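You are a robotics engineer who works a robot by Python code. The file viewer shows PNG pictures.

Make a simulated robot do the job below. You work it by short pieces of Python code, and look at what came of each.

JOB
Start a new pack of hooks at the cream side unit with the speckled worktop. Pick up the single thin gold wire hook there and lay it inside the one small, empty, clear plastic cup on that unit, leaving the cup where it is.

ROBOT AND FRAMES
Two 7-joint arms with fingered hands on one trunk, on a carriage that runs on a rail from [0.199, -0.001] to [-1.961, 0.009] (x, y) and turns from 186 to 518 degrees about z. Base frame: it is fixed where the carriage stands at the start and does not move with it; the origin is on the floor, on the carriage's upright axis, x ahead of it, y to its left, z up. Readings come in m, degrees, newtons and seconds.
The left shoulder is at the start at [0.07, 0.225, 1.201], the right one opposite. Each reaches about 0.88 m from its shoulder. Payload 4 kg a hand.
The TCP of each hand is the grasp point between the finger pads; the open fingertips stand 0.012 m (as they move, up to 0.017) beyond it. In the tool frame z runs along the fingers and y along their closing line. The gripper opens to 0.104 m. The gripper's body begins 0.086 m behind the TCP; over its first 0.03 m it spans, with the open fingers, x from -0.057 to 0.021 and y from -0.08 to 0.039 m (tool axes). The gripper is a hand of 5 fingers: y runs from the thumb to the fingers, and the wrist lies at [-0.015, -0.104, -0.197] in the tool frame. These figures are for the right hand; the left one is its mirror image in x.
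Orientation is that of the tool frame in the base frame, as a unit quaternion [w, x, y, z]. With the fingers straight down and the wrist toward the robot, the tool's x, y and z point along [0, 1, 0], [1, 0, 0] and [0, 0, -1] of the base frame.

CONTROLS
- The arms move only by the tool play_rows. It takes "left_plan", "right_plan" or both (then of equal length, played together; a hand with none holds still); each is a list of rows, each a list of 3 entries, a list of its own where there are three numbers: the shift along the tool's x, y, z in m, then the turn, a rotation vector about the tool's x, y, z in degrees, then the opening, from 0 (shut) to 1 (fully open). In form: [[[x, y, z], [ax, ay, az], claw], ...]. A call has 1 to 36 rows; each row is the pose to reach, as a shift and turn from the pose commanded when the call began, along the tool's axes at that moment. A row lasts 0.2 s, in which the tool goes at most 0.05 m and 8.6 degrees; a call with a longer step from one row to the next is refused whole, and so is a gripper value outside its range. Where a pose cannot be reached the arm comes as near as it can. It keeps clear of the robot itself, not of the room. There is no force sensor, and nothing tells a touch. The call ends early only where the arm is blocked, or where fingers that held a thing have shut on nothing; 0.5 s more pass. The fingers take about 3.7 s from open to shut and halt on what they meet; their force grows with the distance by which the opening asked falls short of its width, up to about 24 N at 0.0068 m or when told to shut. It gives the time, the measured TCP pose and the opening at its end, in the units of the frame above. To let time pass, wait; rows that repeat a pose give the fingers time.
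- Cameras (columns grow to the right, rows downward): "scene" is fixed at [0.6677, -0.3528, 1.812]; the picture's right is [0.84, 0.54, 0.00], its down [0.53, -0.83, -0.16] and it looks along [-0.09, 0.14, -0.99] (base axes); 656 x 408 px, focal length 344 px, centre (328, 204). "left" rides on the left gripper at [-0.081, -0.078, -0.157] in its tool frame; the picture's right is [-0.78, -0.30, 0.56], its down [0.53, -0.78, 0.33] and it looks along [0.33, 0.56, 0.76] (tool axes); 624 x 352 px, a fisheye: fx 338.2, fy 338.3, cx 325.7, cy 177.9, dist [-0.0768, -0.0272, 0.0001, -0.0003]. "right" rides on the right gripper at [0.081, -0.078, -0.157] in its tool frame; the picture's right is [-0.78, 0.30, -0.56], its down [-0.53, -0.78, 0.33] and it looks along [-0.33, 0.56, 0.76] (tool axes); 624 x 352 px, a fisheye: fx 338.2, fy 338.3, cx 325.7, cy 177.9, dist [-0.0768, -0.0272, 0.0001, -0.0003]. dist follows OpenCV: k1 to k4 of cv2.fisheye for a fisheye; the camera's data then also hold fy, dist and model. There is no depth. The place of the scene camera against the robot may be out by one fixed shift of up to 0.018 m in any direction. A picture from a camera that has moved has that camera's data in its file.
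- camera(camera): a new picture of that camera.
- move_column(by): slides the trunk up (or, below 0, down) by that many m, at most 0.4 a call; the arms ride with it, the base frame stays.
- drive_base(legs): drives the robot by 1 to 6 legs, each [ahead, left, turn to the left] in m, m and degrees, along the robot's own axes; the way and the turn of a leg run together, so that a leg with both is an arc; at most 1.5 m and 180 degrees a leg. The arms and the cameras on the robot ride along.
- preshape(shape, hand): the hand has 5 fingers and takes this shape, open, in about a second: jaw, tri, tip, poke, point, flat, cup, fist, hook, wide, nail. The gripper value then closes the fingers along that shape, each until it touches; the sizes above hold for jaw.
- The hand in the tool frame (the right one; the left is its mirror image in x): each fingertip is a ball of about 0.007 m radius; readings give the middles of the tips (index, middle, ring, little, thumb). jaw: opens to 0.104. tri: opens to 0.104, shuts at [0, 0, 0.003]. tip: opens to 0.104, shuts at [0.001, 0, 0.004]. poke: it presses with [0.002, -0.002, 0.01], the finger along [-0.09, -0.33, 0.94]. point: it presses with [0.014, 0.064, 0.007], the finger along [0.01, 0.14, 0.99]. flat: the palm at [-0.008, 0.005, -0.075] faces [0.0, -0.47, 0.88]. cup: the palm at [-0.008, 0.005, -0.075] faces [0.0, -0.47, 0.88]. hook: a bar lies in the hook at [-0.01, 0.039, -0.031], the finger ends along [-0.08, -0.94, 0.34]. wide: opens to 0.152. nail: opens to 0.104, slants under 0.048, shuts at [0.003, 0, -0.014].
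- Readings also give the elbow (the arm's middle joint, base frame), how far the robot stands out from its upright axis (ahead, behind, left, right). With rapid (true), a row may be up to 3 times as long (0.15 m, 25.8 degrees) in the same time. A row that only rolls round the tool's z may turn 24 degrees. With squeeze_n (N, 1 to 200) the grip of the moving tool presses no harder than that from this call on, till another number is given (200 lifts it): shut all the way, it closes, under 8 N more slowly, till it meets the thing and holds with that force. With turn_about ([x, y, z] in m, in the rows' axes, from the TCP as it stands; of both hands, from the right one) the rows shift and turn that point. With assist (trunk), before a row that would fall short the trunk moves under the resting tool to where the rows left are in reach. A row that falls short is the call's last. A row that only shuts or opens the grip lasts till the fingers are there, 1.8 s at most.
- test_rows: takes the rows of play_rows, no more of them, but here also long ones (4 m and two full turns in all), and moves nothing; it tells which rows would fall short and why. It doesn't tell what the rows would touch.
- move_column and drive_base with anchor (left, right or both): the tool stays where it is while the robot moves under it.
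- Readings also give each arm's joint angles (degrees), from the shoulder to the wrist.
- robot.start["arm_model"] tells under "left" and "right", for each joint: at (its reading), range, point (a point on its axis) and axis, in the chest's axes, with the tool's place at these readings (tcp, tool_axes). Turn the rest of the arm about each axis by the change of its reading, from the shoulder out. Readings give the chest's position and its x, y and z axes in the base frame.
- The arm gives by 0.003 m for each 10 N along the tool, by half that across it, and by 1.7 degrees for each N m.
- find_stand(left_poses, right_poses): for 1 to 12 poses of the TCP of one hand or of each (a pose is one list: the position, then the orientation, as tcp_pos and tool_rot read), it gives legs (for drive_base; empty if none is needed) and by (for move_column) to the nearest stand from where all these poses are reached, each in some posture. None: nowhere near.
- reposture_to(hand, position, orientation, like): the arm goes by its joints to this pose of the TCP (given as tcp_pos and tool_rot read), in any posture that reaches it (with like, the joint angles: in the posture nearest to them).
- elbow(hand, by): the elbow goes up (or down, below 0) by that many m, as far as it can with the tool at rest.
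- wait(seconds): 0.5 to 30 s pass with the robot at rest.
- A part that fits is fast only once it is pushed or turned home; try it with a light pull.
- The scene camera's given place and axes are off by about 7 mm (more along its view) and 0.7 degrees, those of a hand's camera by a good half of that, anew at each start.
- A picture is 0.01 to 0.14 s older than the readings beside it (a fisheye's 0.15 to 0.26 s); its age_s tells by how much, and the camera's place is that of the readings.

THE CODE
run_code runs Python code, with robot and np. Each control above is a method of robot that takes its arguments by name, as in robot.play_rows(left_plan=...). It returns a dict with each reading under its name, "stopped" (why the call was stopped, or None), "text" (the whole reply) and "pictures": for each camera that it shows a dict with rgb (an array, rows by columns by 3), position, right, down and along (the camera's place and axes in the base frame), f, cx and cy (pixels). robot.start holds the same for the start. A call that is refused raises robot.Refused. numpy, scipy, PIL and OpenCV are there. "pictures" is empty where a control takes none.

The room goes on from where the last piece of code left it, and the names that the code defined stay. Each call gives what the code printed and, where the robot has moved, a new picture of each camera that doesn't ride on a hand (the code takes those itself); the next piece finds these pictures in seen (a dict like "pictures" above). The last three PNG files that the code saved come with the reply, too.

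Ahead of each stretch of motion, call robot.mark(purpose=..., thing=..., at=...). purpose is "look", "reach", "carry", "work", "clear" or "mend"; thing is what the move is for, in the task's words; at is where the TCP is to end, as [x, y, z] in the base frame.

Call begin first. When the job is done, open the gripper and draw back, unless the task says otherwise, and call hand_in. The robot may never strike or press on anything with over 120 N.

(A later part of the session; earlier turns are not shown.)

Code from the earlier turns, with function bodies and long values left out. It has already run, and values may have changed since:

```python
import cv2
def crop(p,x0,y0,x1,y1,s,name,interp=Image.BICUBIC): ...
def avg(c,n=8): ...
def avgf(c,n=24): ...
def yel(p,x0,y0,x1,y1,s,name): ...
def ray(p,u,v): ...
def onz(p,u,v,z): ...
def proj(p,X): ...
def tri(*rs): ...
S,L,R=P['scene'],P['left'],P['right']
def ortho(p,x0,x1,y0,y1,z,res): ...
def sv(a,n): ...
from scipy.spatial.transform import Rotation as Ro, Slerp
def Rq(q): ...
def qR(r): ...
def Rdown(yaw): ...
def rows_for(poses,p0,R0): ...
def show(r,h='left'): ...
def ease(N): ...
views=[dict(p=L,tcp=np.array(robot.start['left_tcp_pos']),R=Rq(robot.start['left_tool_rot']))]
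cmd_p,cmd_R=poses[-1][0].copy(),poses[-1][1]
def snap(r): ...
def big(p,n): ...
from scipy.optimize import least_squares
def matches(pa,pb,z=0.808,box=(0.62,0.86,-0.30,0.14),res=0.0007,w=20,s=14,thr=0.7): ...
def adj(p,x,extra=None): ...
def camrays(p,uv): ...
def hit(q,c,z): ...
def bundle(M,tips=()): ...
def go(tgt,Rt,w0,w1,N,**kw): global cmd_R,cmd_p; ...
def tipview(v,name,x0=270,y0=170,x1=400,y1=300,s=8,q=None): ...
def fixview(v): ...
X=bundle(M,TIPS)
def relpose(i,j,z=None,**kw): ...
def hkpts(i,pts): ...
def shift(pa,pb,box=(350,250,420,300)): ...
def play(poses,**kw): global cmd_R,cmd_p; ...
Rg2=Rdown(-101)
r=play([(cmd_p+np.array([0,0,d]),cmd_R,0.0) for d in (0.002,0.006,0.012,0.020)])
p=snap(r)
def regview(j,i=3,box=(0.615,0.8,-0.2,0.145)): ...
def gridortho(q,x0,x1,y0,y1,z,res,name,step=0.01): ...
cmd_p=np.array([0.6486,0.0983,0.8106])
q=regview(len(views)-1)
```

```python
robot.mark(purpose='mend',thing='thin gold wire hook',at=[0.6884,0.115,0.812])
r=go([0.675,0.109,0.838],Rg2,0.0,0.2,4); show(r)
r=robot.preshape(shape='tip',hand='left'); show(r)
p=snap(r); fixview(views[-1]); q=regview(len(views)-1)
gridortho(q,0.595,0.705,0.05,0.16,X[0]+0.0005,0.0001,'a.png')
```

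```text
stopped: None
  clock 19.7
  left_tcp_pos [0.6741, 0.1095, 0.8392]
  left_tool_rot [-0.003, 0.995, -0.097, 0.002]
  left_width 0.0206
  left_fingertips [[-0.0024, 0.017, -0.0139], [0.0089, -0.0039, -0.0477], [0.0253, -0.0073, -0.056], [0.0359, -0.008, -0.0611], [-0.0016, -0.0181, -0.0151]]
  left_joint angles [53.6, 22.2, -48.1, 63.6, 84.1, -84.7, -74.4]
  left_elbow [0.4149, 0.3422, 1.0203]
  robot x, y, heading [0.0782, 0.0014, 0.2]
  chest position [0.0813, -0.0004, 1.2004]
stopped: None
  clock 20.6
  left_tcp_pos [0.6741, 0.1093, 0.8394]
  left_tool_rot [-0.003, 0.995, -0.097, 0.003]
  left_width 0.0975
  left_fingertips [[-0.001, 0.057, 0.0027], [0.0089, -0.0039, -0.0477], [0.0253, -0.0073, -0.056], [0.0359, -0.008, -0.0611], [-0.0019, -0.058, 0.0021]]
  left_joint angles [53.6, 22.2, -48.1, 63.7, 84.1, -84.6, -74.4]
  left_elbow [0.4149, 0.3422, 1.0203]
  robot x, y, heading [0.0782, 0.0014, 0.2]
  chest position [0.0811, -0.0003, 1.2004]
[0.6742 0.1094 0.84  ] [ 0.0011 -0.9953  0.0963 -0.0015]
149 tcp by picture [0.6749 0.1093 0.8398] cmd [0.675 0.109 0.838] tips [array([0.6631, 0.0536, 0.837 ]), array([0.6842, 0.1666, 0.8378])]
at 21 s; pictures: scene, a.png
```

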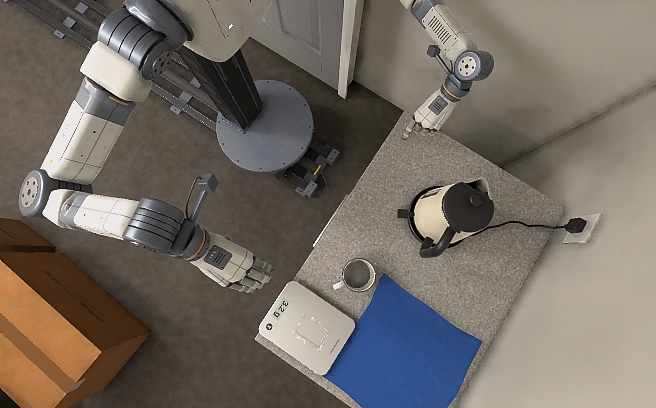

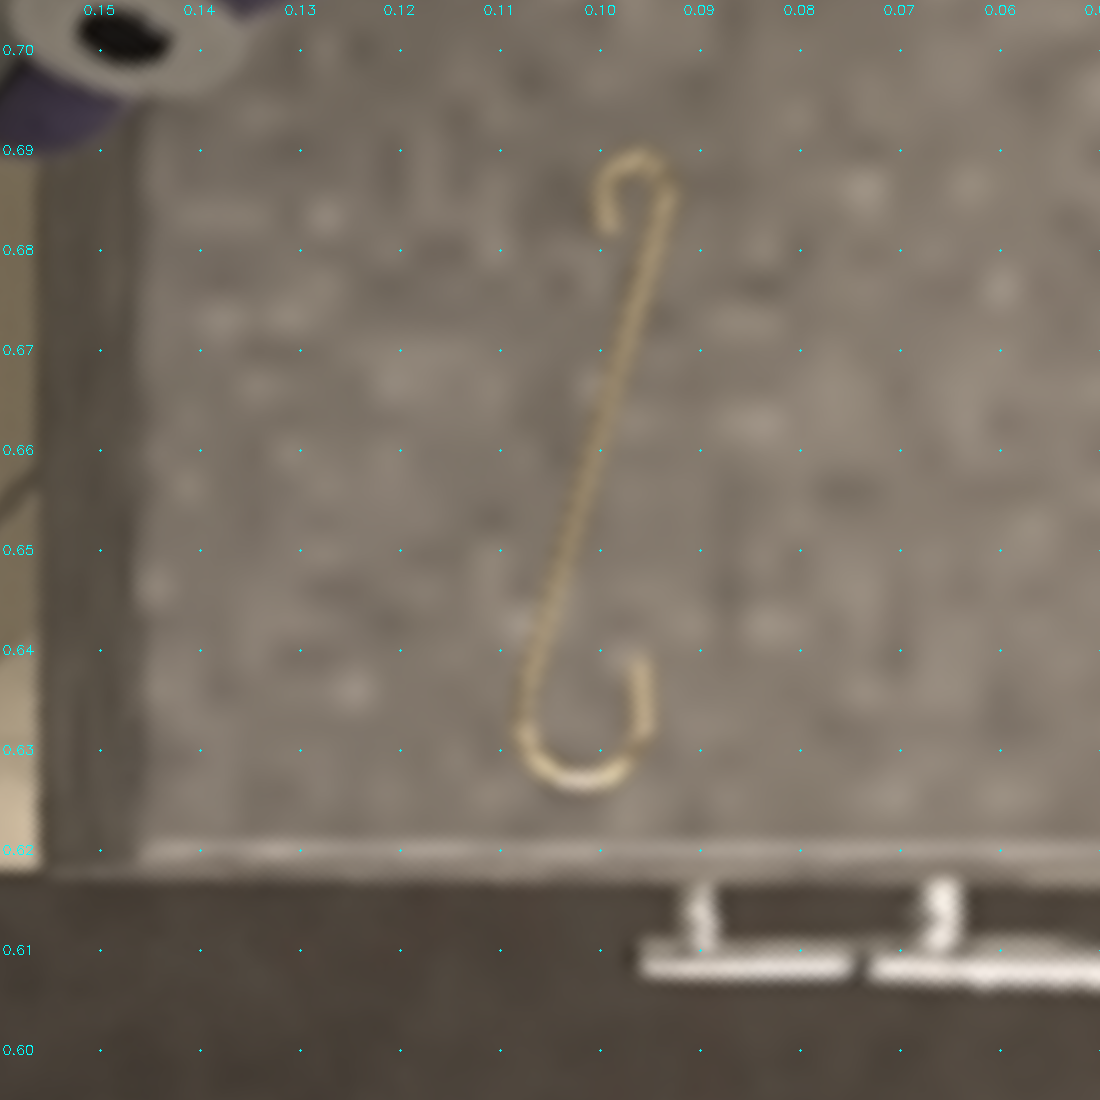

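```python
r=go([0.6893,0.1148,0.818],Rg2,0.94,0.23,15); show(r)
p=snap(r); fixview(views[-1]); q=regview(len(views)-1)
def tipview2(v,name,x0=270,y0=170,x1=400,y1=300,s=8,z=None):
    im=cv2.resize(v['p']['rgb'][y0:y1,x0:x1],None,fx=s,fy=s,interpolation=cv2.INTER_CUBIC)
    q=v['q']
    for t in (0,4):
        W=v['t3']+v['R3'].apply(v['r']['left_fingertips'][t]);uv=proj(q,W);rad=338*0.007/np.linalg.norm(W-q['position'])
        cv2.circle(im,(int((uv[0]-x0+.5)*s),int((uv[1]-y0+.5)*s)),int(rad*s),(0,255,0),1)
        uv=proj(q,[W[0],W[1],X[0]+0.0005 if z is None else z]);cv2.circle(im,(int((uv[0]-x0+.5)*s),int((uv[1]-y0+.5)*s)),4,(255,0,0),1)
    sv(im,name)
tipview2(views[-1],'a.png')
```

```text
stopped: None
  clock 24.4
  left_tcp_pos [0.6896, 0.1165, 0.8198]
  left_tool_rot [-0.003, 0.995, -0.097, 0.003]
  left_width 0.0221
  left_fingertips [[-0.0009, 0.0186, 0.0036], [0.0089, -0.0039, -0.0476], [0.0253, -0.0073, -0.056], [0.0359, -0.008, -0.0611], [-0.0002, -0.0193, 0.0026]]
  left_joint angles [54.6, 19.9, -48.2, 56.0, 83.7, -83.8, -79.7]
  left_elbow [0.423, 0.326, 1.0254]
  robot x, y, heading [0.0782, 0.0014, 0.2]
  chest position [0.0812, -0.0004, 1.2004]
[0.6893 0.1165 0.8195] [ 0.0019 -0.9953  0.0966 -0.0015]
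160 tcp by picture [0.6901 0.1153 0.82  ] cmd [0.6893 0.1148 0.818 ] tips [array([0.6856, 0.0973, 0.8163]), array([0.6936, 0.1343, 0.8174])]
at 24 s; pictures: scene, a.png
```

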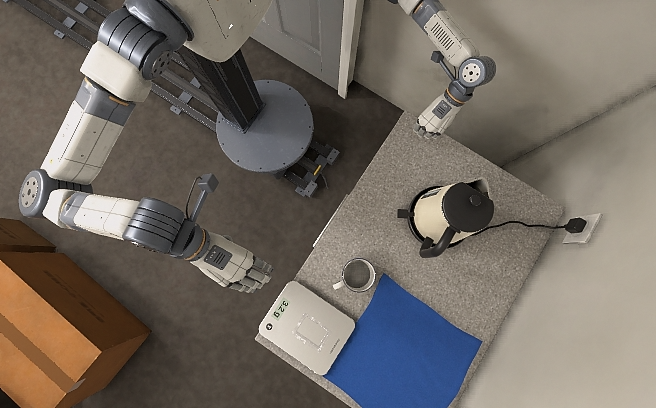

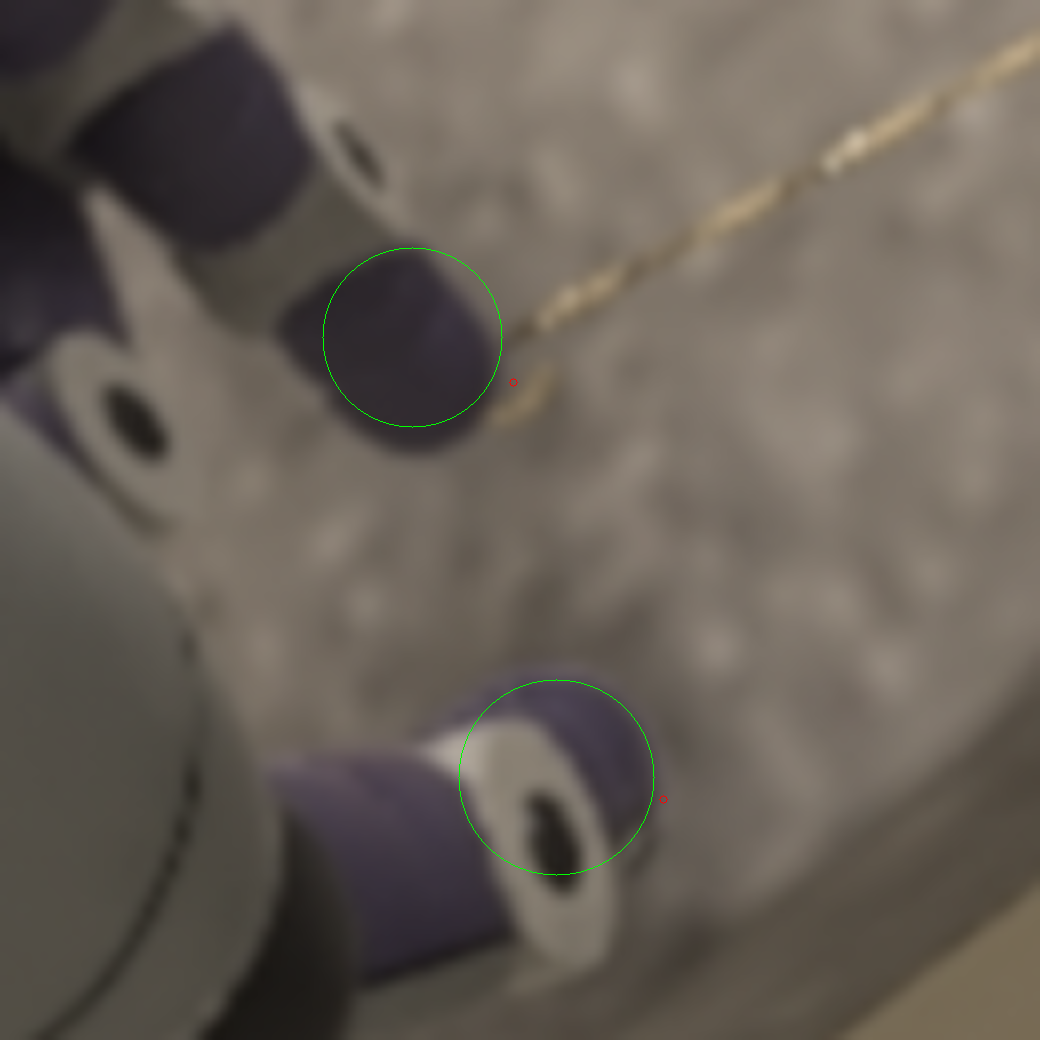

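```python
t3=np.array([0.6371,0.1176,0.8095])
robot.mark(purpose='mend',thing='thin gold wire hook',at=[float(v) for v in t3])
poses=[]
for s,z in [(0.15,0.8185),(0.42,0.819),(0.72,0.819),(0.93,0.818),(1,0.815),(1,0.812),(1,0.810),(1,0.8095)]:
    qq=cmd_p+(t3-cmd_p)*s; qq[2]=z; poses.append((qq,Rg2,0.23))
r=play(poses); show(r)
p=snap(r); fixview(views[-1]); q=regview(len(views)-1); tipview2(views[-1],'a.png')
```

```text
stopped: None
  clock 26.5
  left_tcp_pos [0.6356, 0.1191, 0.8121]
  left_tool_rot [0.0, 0.995, -0.098, 0.002]
  left_width 0.0214
  left_fingertips [[-0.0002, 0.0191, 0.0044], [0.0089, -0.0039, -0.0476], [0.0253, -0.0073, -0.056], [0.0359, -0.008, -0.0611], [-0.0002, -0.0193, 0.0026]]
  left_joint angles [46.8, 26.7, -47.3, 72.9, 83.3, -82.3, -72.4]
  left_elbow [0.3872, 0.3622, 0.9969]
  robot x, y, heading [0.0782, 0.0014, 0.2]
  chest position [0.0786, -0.0005, 1.1999]
[0.6364 0.1177 0.8124] [-0.0007 -0.9953  0.097  -0.0026]
118 tcp by picture [0.6372 0.118  0.8131] cmd [0.6371 0.1176 0.8095] tips [array([0.6333, 0.0993, 0.8088]), array([0.6408, 0.137 , 0.8105])]
at 27 s; pictures: scene, a.png
```

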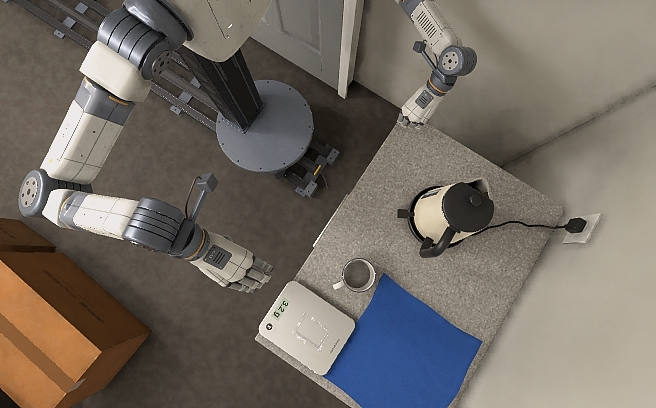

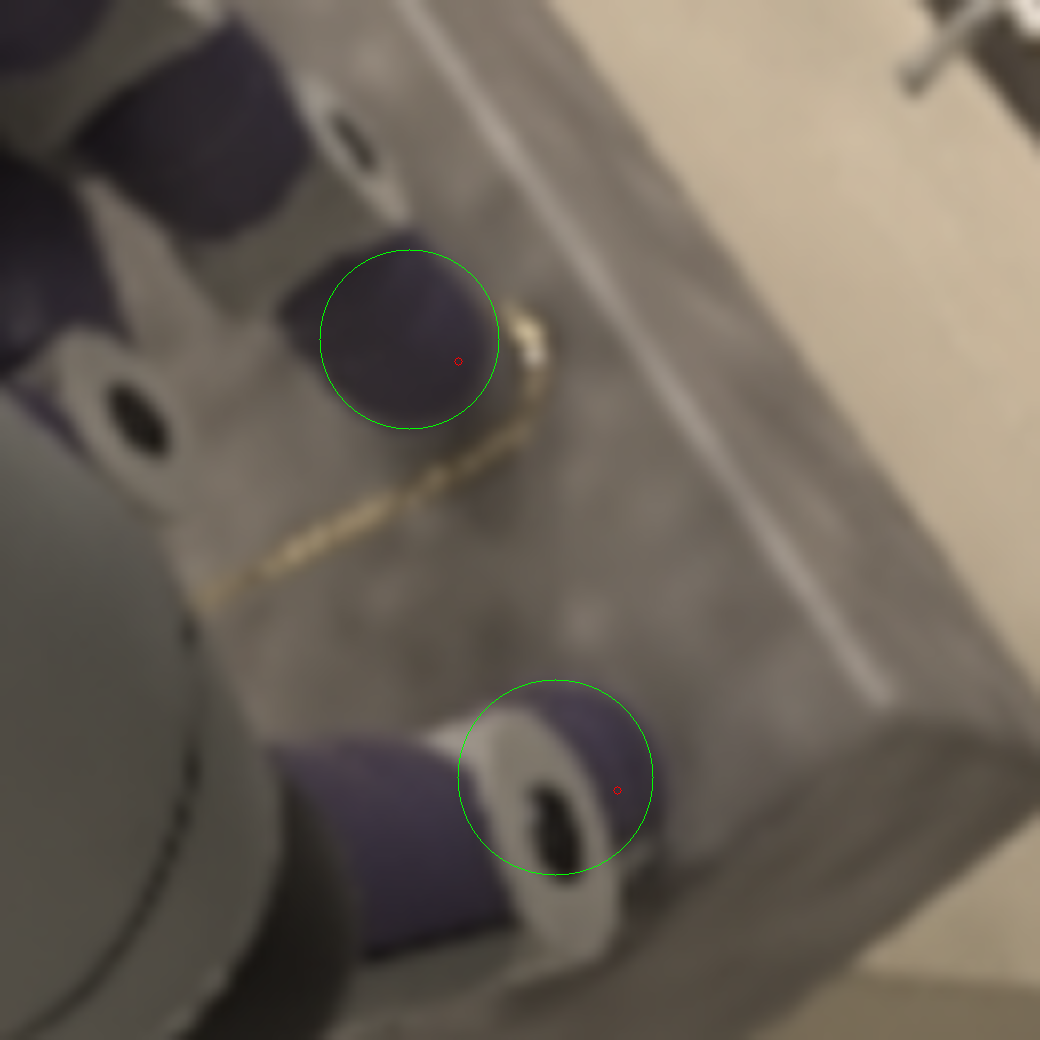

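```python
t4=cmd_p+np.array([-0.013,0,0.0007])
robot.mark(purpose='work',thing='thin gold wire hook',at=[float(v) for v in t4])
r=go(t4,Rg2,0.23,0.23,5); show(r)
p=snap(r); fixview(views[-1]); q=regview(len(views)-1); tipview2(views[-1],'a.png')
gridortho(q,0.585,0.695,0.05,0.16,X[0]+0.0005,0.0001,'b.png')
```

```text
stopped: None
  clock 27.8
  left_tcp_pos [0.624, 0.1168, 0.8129]
  left_tool_rot [0.0, 0.995, -0.096, 0.005]
  left_width 0.0228
  left_fingertips [[-0.0002, 0.0171, 0.0044], [0.0089, -0.0039, -0.0476], [0.0253, -0.0073, -0.056], [0.0359, -0.008, -0.0611], [-0.0002, -0.0193, 0.0026]]
  left_joint angles [45.2, 28.1, -47.1, 76.7, 83.0, -81.8, -70.6]
  left_elbow [0.3774, 0.3691, 0.9966]
  robot x, y, heading [0.0782, 0.0014, 0.2]
  chest position [0.0791, -0.0004, 1.1999]
[0.6241 0.1169 0.8134] [-0.0004 -0.9953  0.0965 -0.0046]
102 tcp by picture [0.6275 0.1177 0.813 ] cmd [0.6241 0.1176 0.8102] tips [array([0.624 , 0.101 , 0.8086]), array([0.631 , 0.1367, 0.8104])]
at 28 s; pictures: scene, a.png, b.png
```

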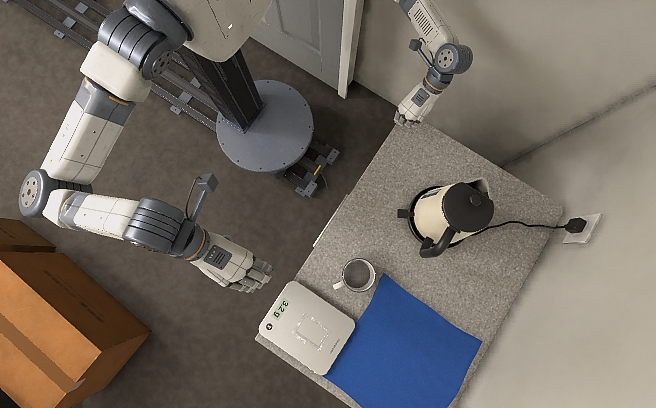

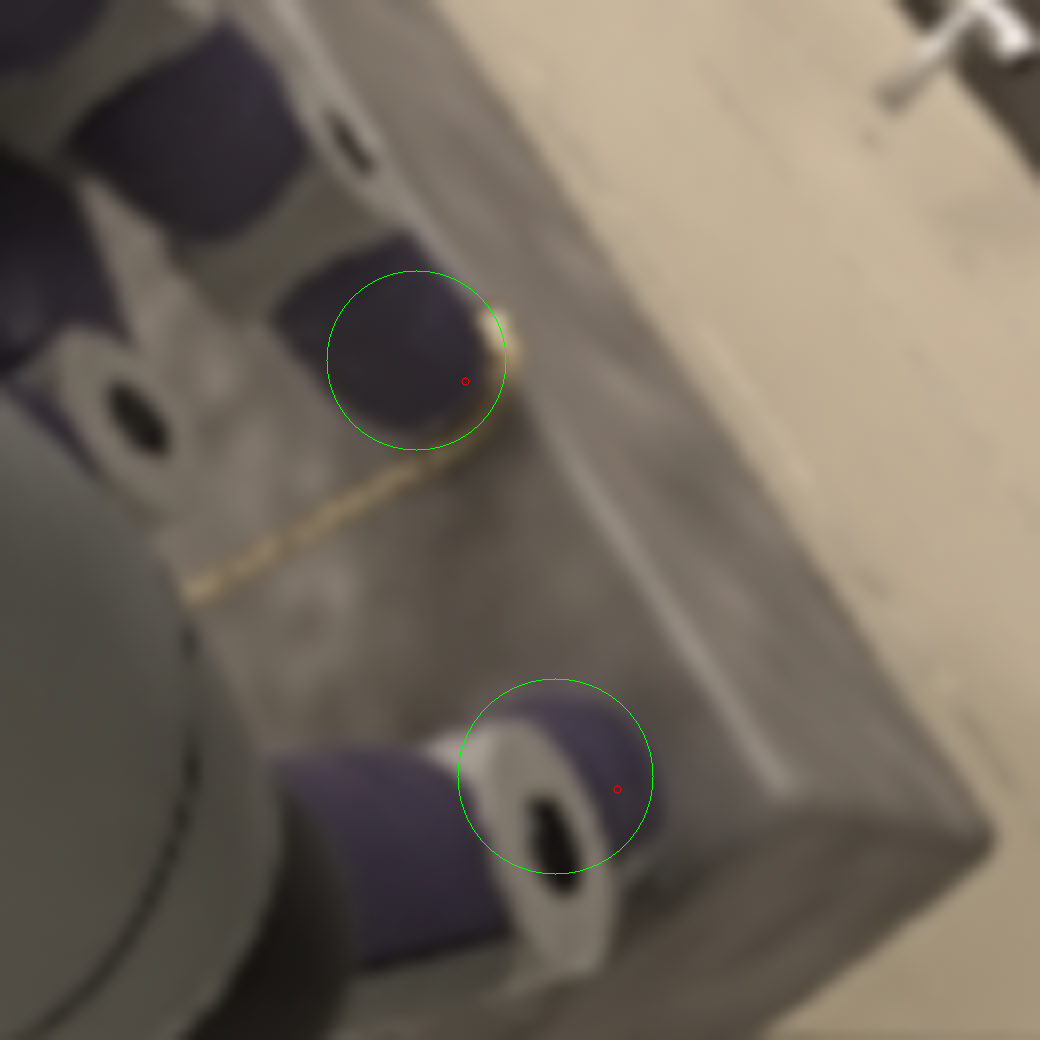

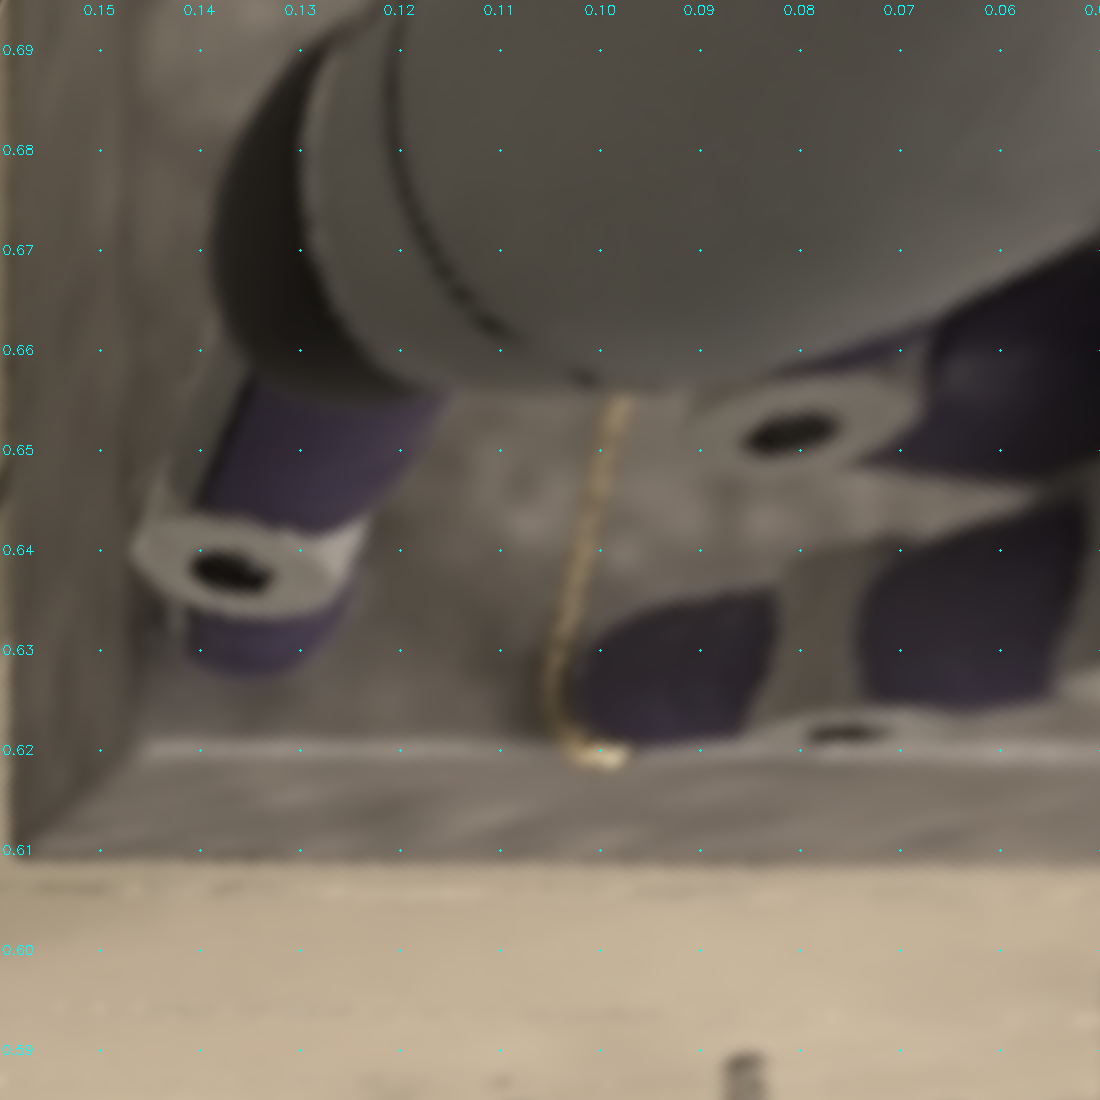

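```python
t5=np.array([0.610,0.1176,0.8104])
robot.mark(purpose='work',thing='thin gold wire hook',at=[float(v) for v in t5])
r=go(t5,Rg2,0.23,0.23,7); show(r)
p=snap(r); fixview(views[-1]); q=regview(len(views)-1); tipview2(views[-1],'a.png')
gridortho(q,0.585,0.695,0.05,0.16,X[0]+0.0005,0.0001,'b.png')
```

```text
stopped: None
  clock 29.7
  left_tcp_pos [0.6094, 0.1174, 0.8114]
  left_tool_rot [-0.003, 0.995, -0.097, 0.003]
  left_width 0.0242
  left_fingertips [[-0.0009, 0.0196, 0.004], [0.0089, -0.0039, -0.0476], [0.0253, -0.0073, -0.056], [0.0359, -0.008, -0.0611], [0.0004, -0.0191, 0.0027]]
  left_joint angles [43.4, 29.6, -47.1, 80.7, 82.6, -81.4, -68.6]
  left_elbow [0.367, 0.3808, 0.9894]
  robot x, y, heading [0.0782, 0.0014, 0.2]
  chest position [0.0803, 0.0008, 1.201]
[0.6091 0.1176 0.8119] [ 0.0013 -0.9953  0.0968 -0.0028]
90 tcp by picture [0.6106 0.1175 0.8121] cmd [0.61   0.1176 0.8104] tips [array([0.6059, 0.0984, 0.808 ]), array([0.6147, 0.1361, 0.8094])]
at 30 s; pictures: scene, a.png, b.png
```

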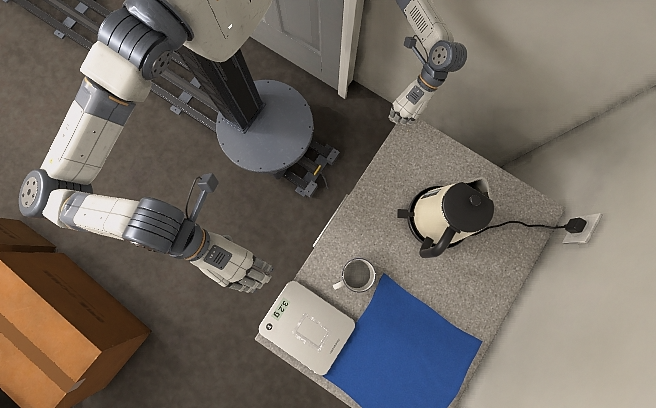

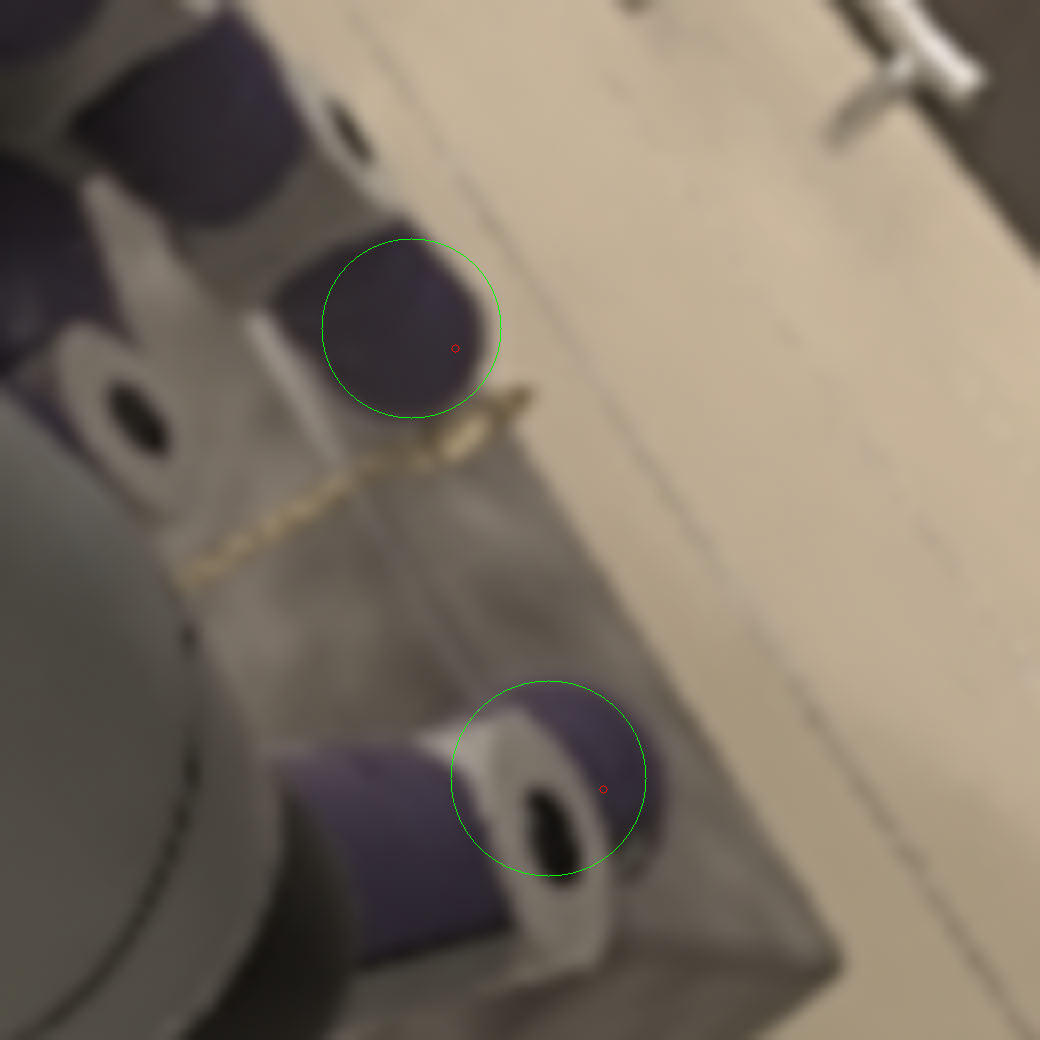

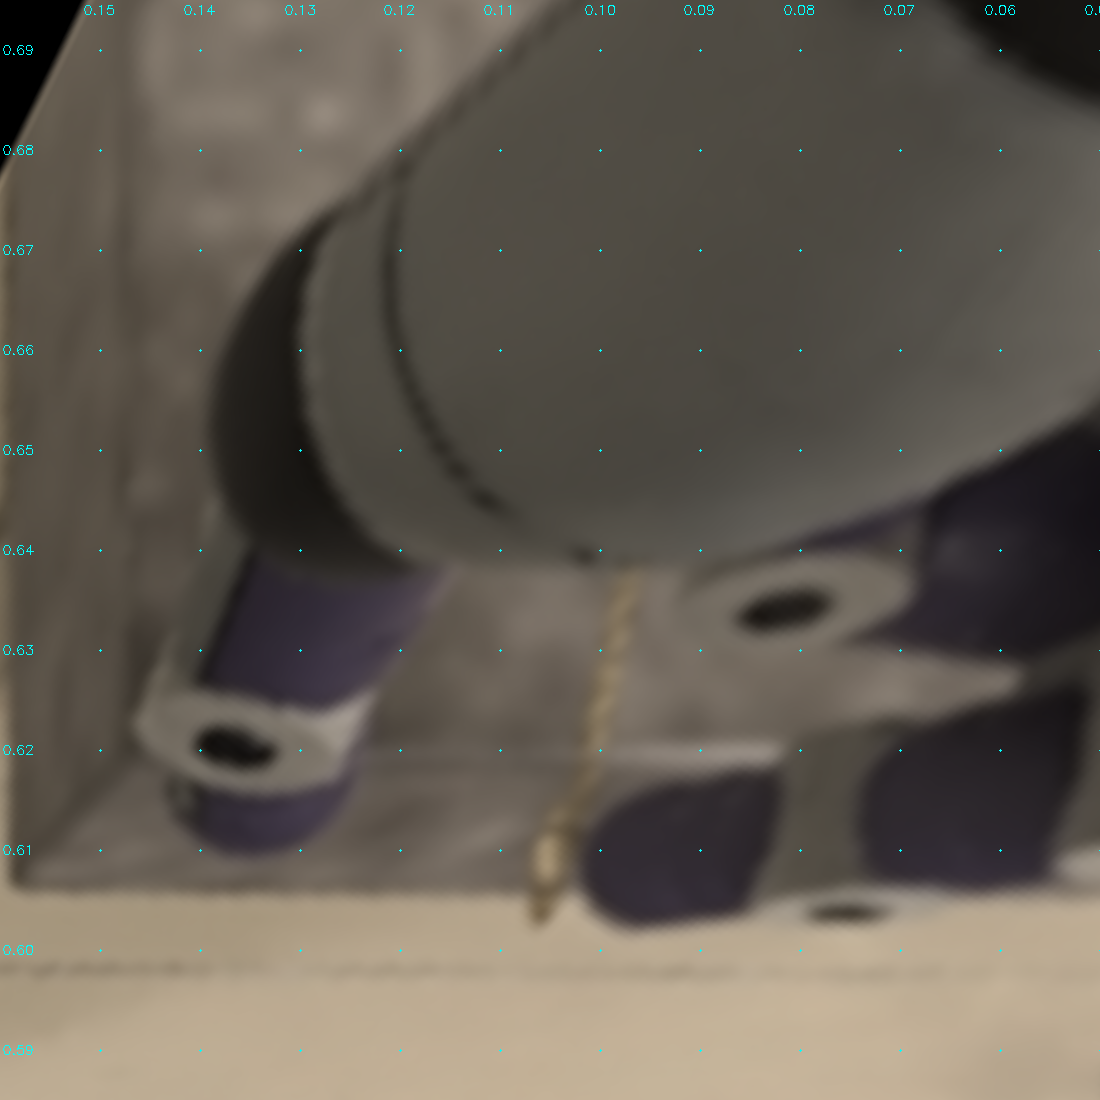

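```python
import time
old=views[-1]['p']
time.sleep(1.0)
pn=avgf('left'); qq=dict(views[-1]['q']); qq['f32']=pn['f32']; qq['rgb']=pn['rgb']
a=ortho(views[-1]['q'],0.59,0.645,0.085,0.125,X[0]+0.0005,0.00007);b=ortho(qq,0.59,0.645,0.085,0.125,X[0]+0.0005,0.00007)
sv(np.hstack([a,b]),'a.png')
pr=avgf('right'); print(proj(pr,[0.61,0.1,0.8])); ps=avgf('scene',6)
crop(pr,10,30,80,90,12,'b.png'); crop(ps,380,95,440,155,14,'c.png')
print(qq['position'])
```

```text
[22.9447 39.5221]
[0.5448 0.213  0.9721]
at 30 s; pictures: a.png, b.png, c.png
```

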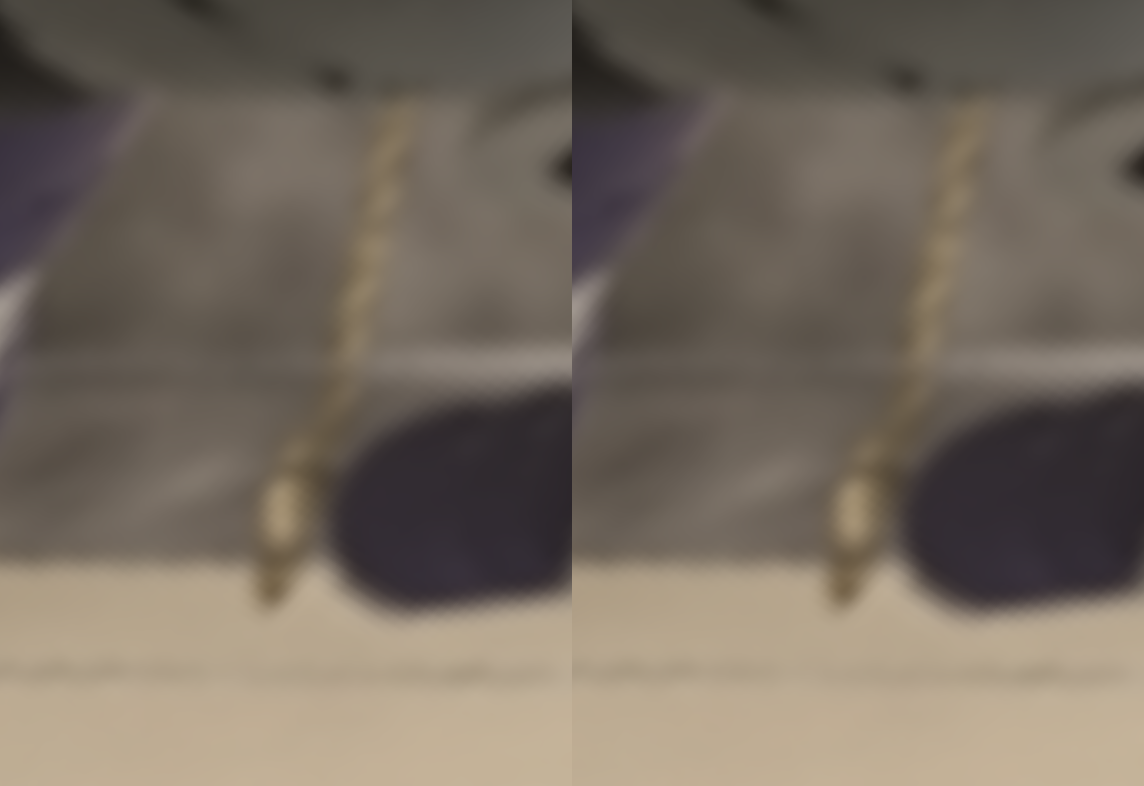

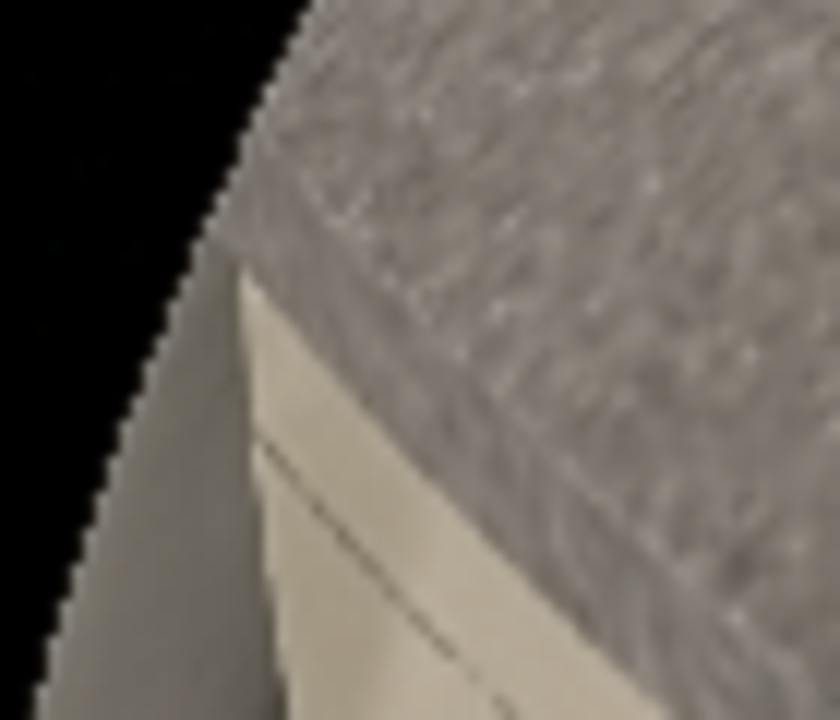

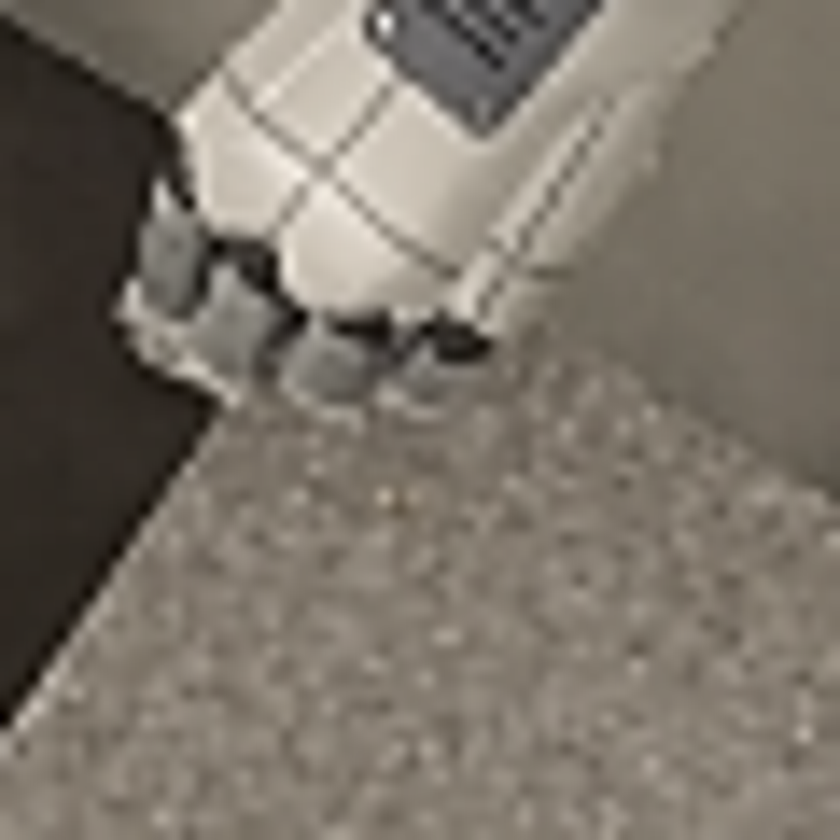

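```python
t6=np.array([0.6084,0.1026,0.802]); Rg3=Rdown(-93)
robot.mark(purpose='reach',thing='thin gold wire hook',at=[float(v) for v in t6])
poses=[]
for s,z,w in [(0.15,0.8106,0.23),(0.45,0.8105,0.23),(0.78,0.809,0.23),(0.96,0.8065,0.2),(1,0.804,0.17),(1,0.8025,0.14),(1,0.802,0.14)]:
    qq=cmd_p+(t6-cmd_p)*s; qq[2]=z; poses.append((qq,Rdown(-101+8*s),w))
r=play(poses); show(r)
p=snap(r); fixview(views[-1]); q=regview(len(views)-1); tipview2(views[-1],'a.png')
gridortho(q,0.585,0.695,0.05,0.16,X[0]+0.0005,0.0001,'b.png')
```

```text
stopped: None
  clock 31.6
  left_tcp_pos [0.6079, 0.1033, 0.8028]
  left_tool_rot [-0.001, 1.0, -0.029, 0.003]
  left_width 0.0157
  left_fingertips [[-0.0005, 0.0085, 0.0029], [0.009, -0.004, -0.0499], [0.024, -0.0076, -0.0577], [0.0351, -0.0078, -0.0643], [-0.0005, -0.0103, 0.0009]]
  left_joint angles [40.8, 29.5, -46.8, 83.9, 78.7, -76.2, -60.1]
  left_elbow [0.3602, 0.3798, 0.9783]
  robot x, y, heading [0.0782, 0.0014, 0.2]
  chest position [0.0804, 0.0009, 1.201]
[0.6066 0.1032 0.8029] [ 0.0003 -0.9996  0.0285 -0.003 ]
107 tcp by picture [0.6087 0.1027 0.8032] cmd [0.6084 0.1026 0.802 ] tips [array([0.6077, 0.0942, 0.8003]), array([0.6088, 0.113 , 0.8023])]
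at 32 s; pictures: scene, a.png, b.png
```

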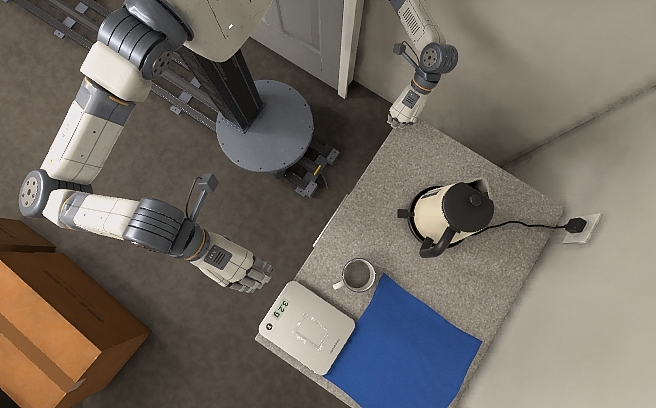

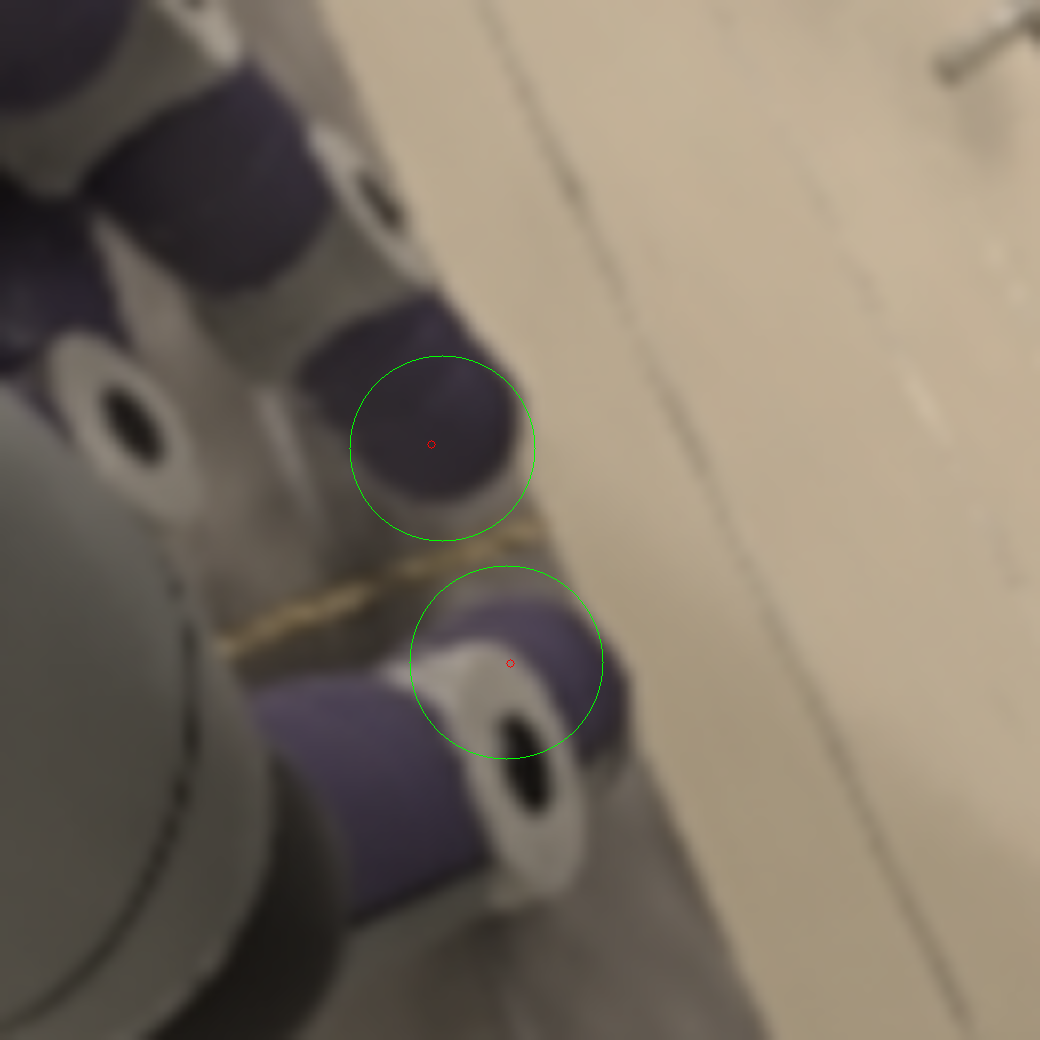

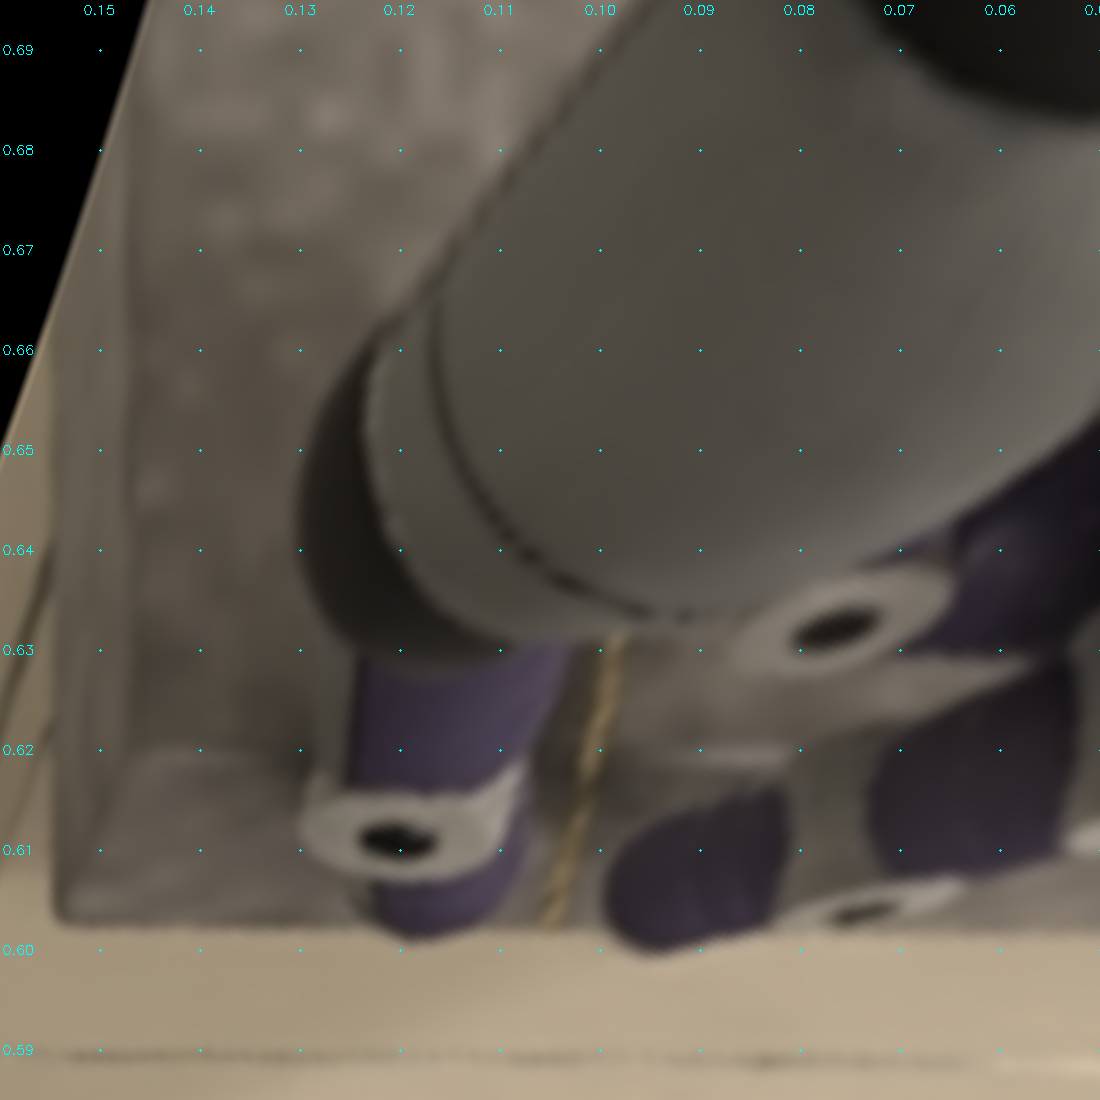

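```python
t7=cmd_p+np.array([0.0007,0,-0.0006])
r=play([(t7,Rg3,0.07),(t7,Rg3,0.0)],squeeze_n=5); show(r)
p=snap(r); fixview(views[-1]); q=regview(len(views)-1); tipview2(views[-1],'a.png')
```

```text
stopped: None
  clock 33.6
  left_tcp_pos [0.6103, 0.1029, 0.8021]
  left_tool_rot [-0.001, 1.0, -0.029, 0.003]
  left_width 0.0067
  left_fingertips [[-0.003, 0.0066, 0.0026], [0.0084, -0.0028, -0.0576], [0.0249, -0.0059, -0.063], [0.0367, -0.0052, -0.069], [-0.0004, -0.0066, 0.0009]]
  left_joint angles [40.9, 29.3, -46.8, 83.5, 78.6, -76.1, -60.3]
  left_elbow [0.3611, 0.3787, 0.9819]
  robot x, y, heading [0.0782, 0.0014, 0.2]
  chest position [0.0803, 0.0009, 1.201]
[0.6097 0.1015 0.803 ] [-0.0002 -0.9996  0.0286 -0.0038]
108 tcp by picture [0.61   0.1026 0.8026] cmd [0.6091 0.1026 0.8014] tips [array([0.6066, 0.0962, 0.8   ]), array([0.61  , 0.1092, 0.8017])]
at 34 s; pictures: scene, a.png
```

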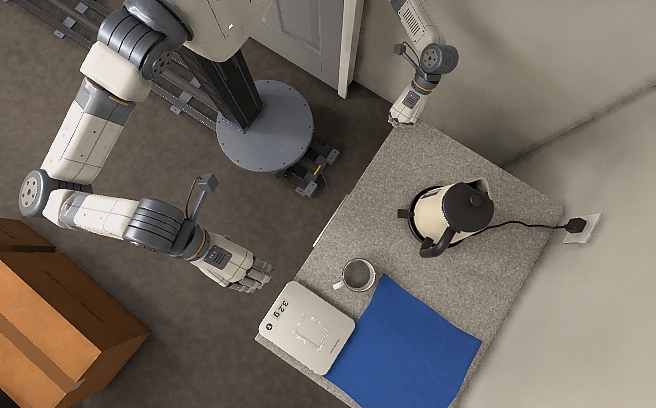

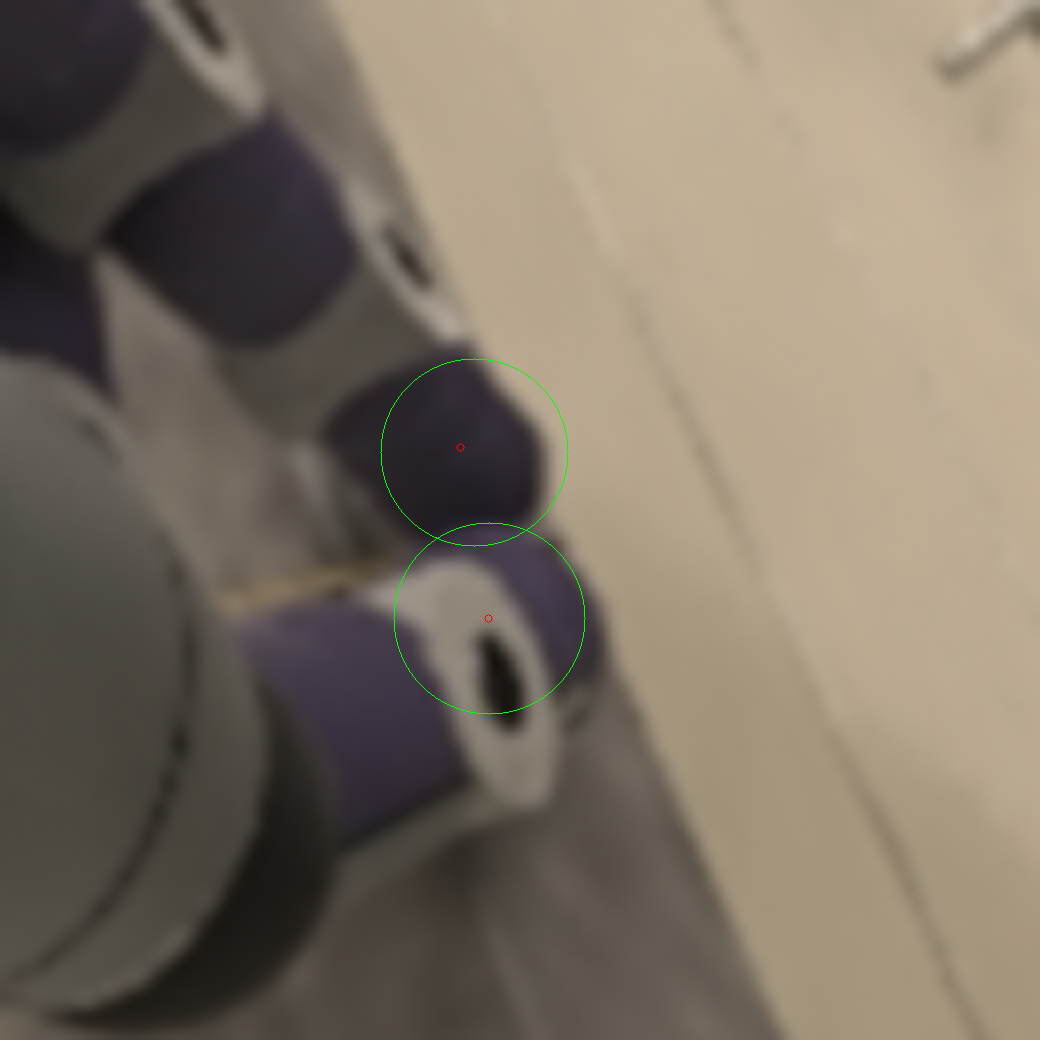

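```python
offs=[(0,0.003),(0,0.009),(0.001,0.017),(0.007,0.024),(0.018,0.031),(0.031,0.038),(0.040,0.043)]
robot.mark(purpose='carry',thing='thin gold wire hook',at=[float(v) for v in cmd_p+np.array([0.04,0,0.043])])
r=play([(cmd_p+np.array([a,0,b]),Rg3,0.0) for a,b in offs]); show(r)
p=snap(r); fixview(views[-1]); q=regview(len(views)-1); tipview2(views[-1],'a.png'); big(p,'b.png')
```

```text
stopped: stopped in row 5 (left hand): the held thing left the tool; the commanded pose is now the measured one
  clock 34.9
  left_tcp_pos [0.6237, 0.1042, 0.8307]
  left_tool_rot [-0.001, 1.0, -0.029, 0.003]
  left_width 0.0
  left_fingertips [[-0.0025, 0.0044, 0.0046], [0.0081, -0.0039, -0.0485], [0.0248, -0.0072, -0.0557], [0.0362, -0.0079, -0.0638], [-0.0002, -0.0058, 0.0029]]
  left_joint angles [45.0, 29.2, -47.1, 82.7, 80.7, -78.4, -58.9]
  left_elbow [0.3766, 0.3755, 0.9941]
  robot x, y, heading [0.0782, 0.0014, 0.2]
  chest position [0.0812, 0.0, 1.2004]
[0.6241 0.104  0.8333] [ 0.0002 -0.9996  0.0282 -0.003 ]
133 tcp by picture [0.6215 0.1028 0.8307] cmd [0.6491 0.1026 0.8444] tips [array([0.6188, 0.0985, 0.826 ]), array([0.6216, 0.1086, 0.8278])]
at 35 s; pictures: scene, a.png, b.png
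```

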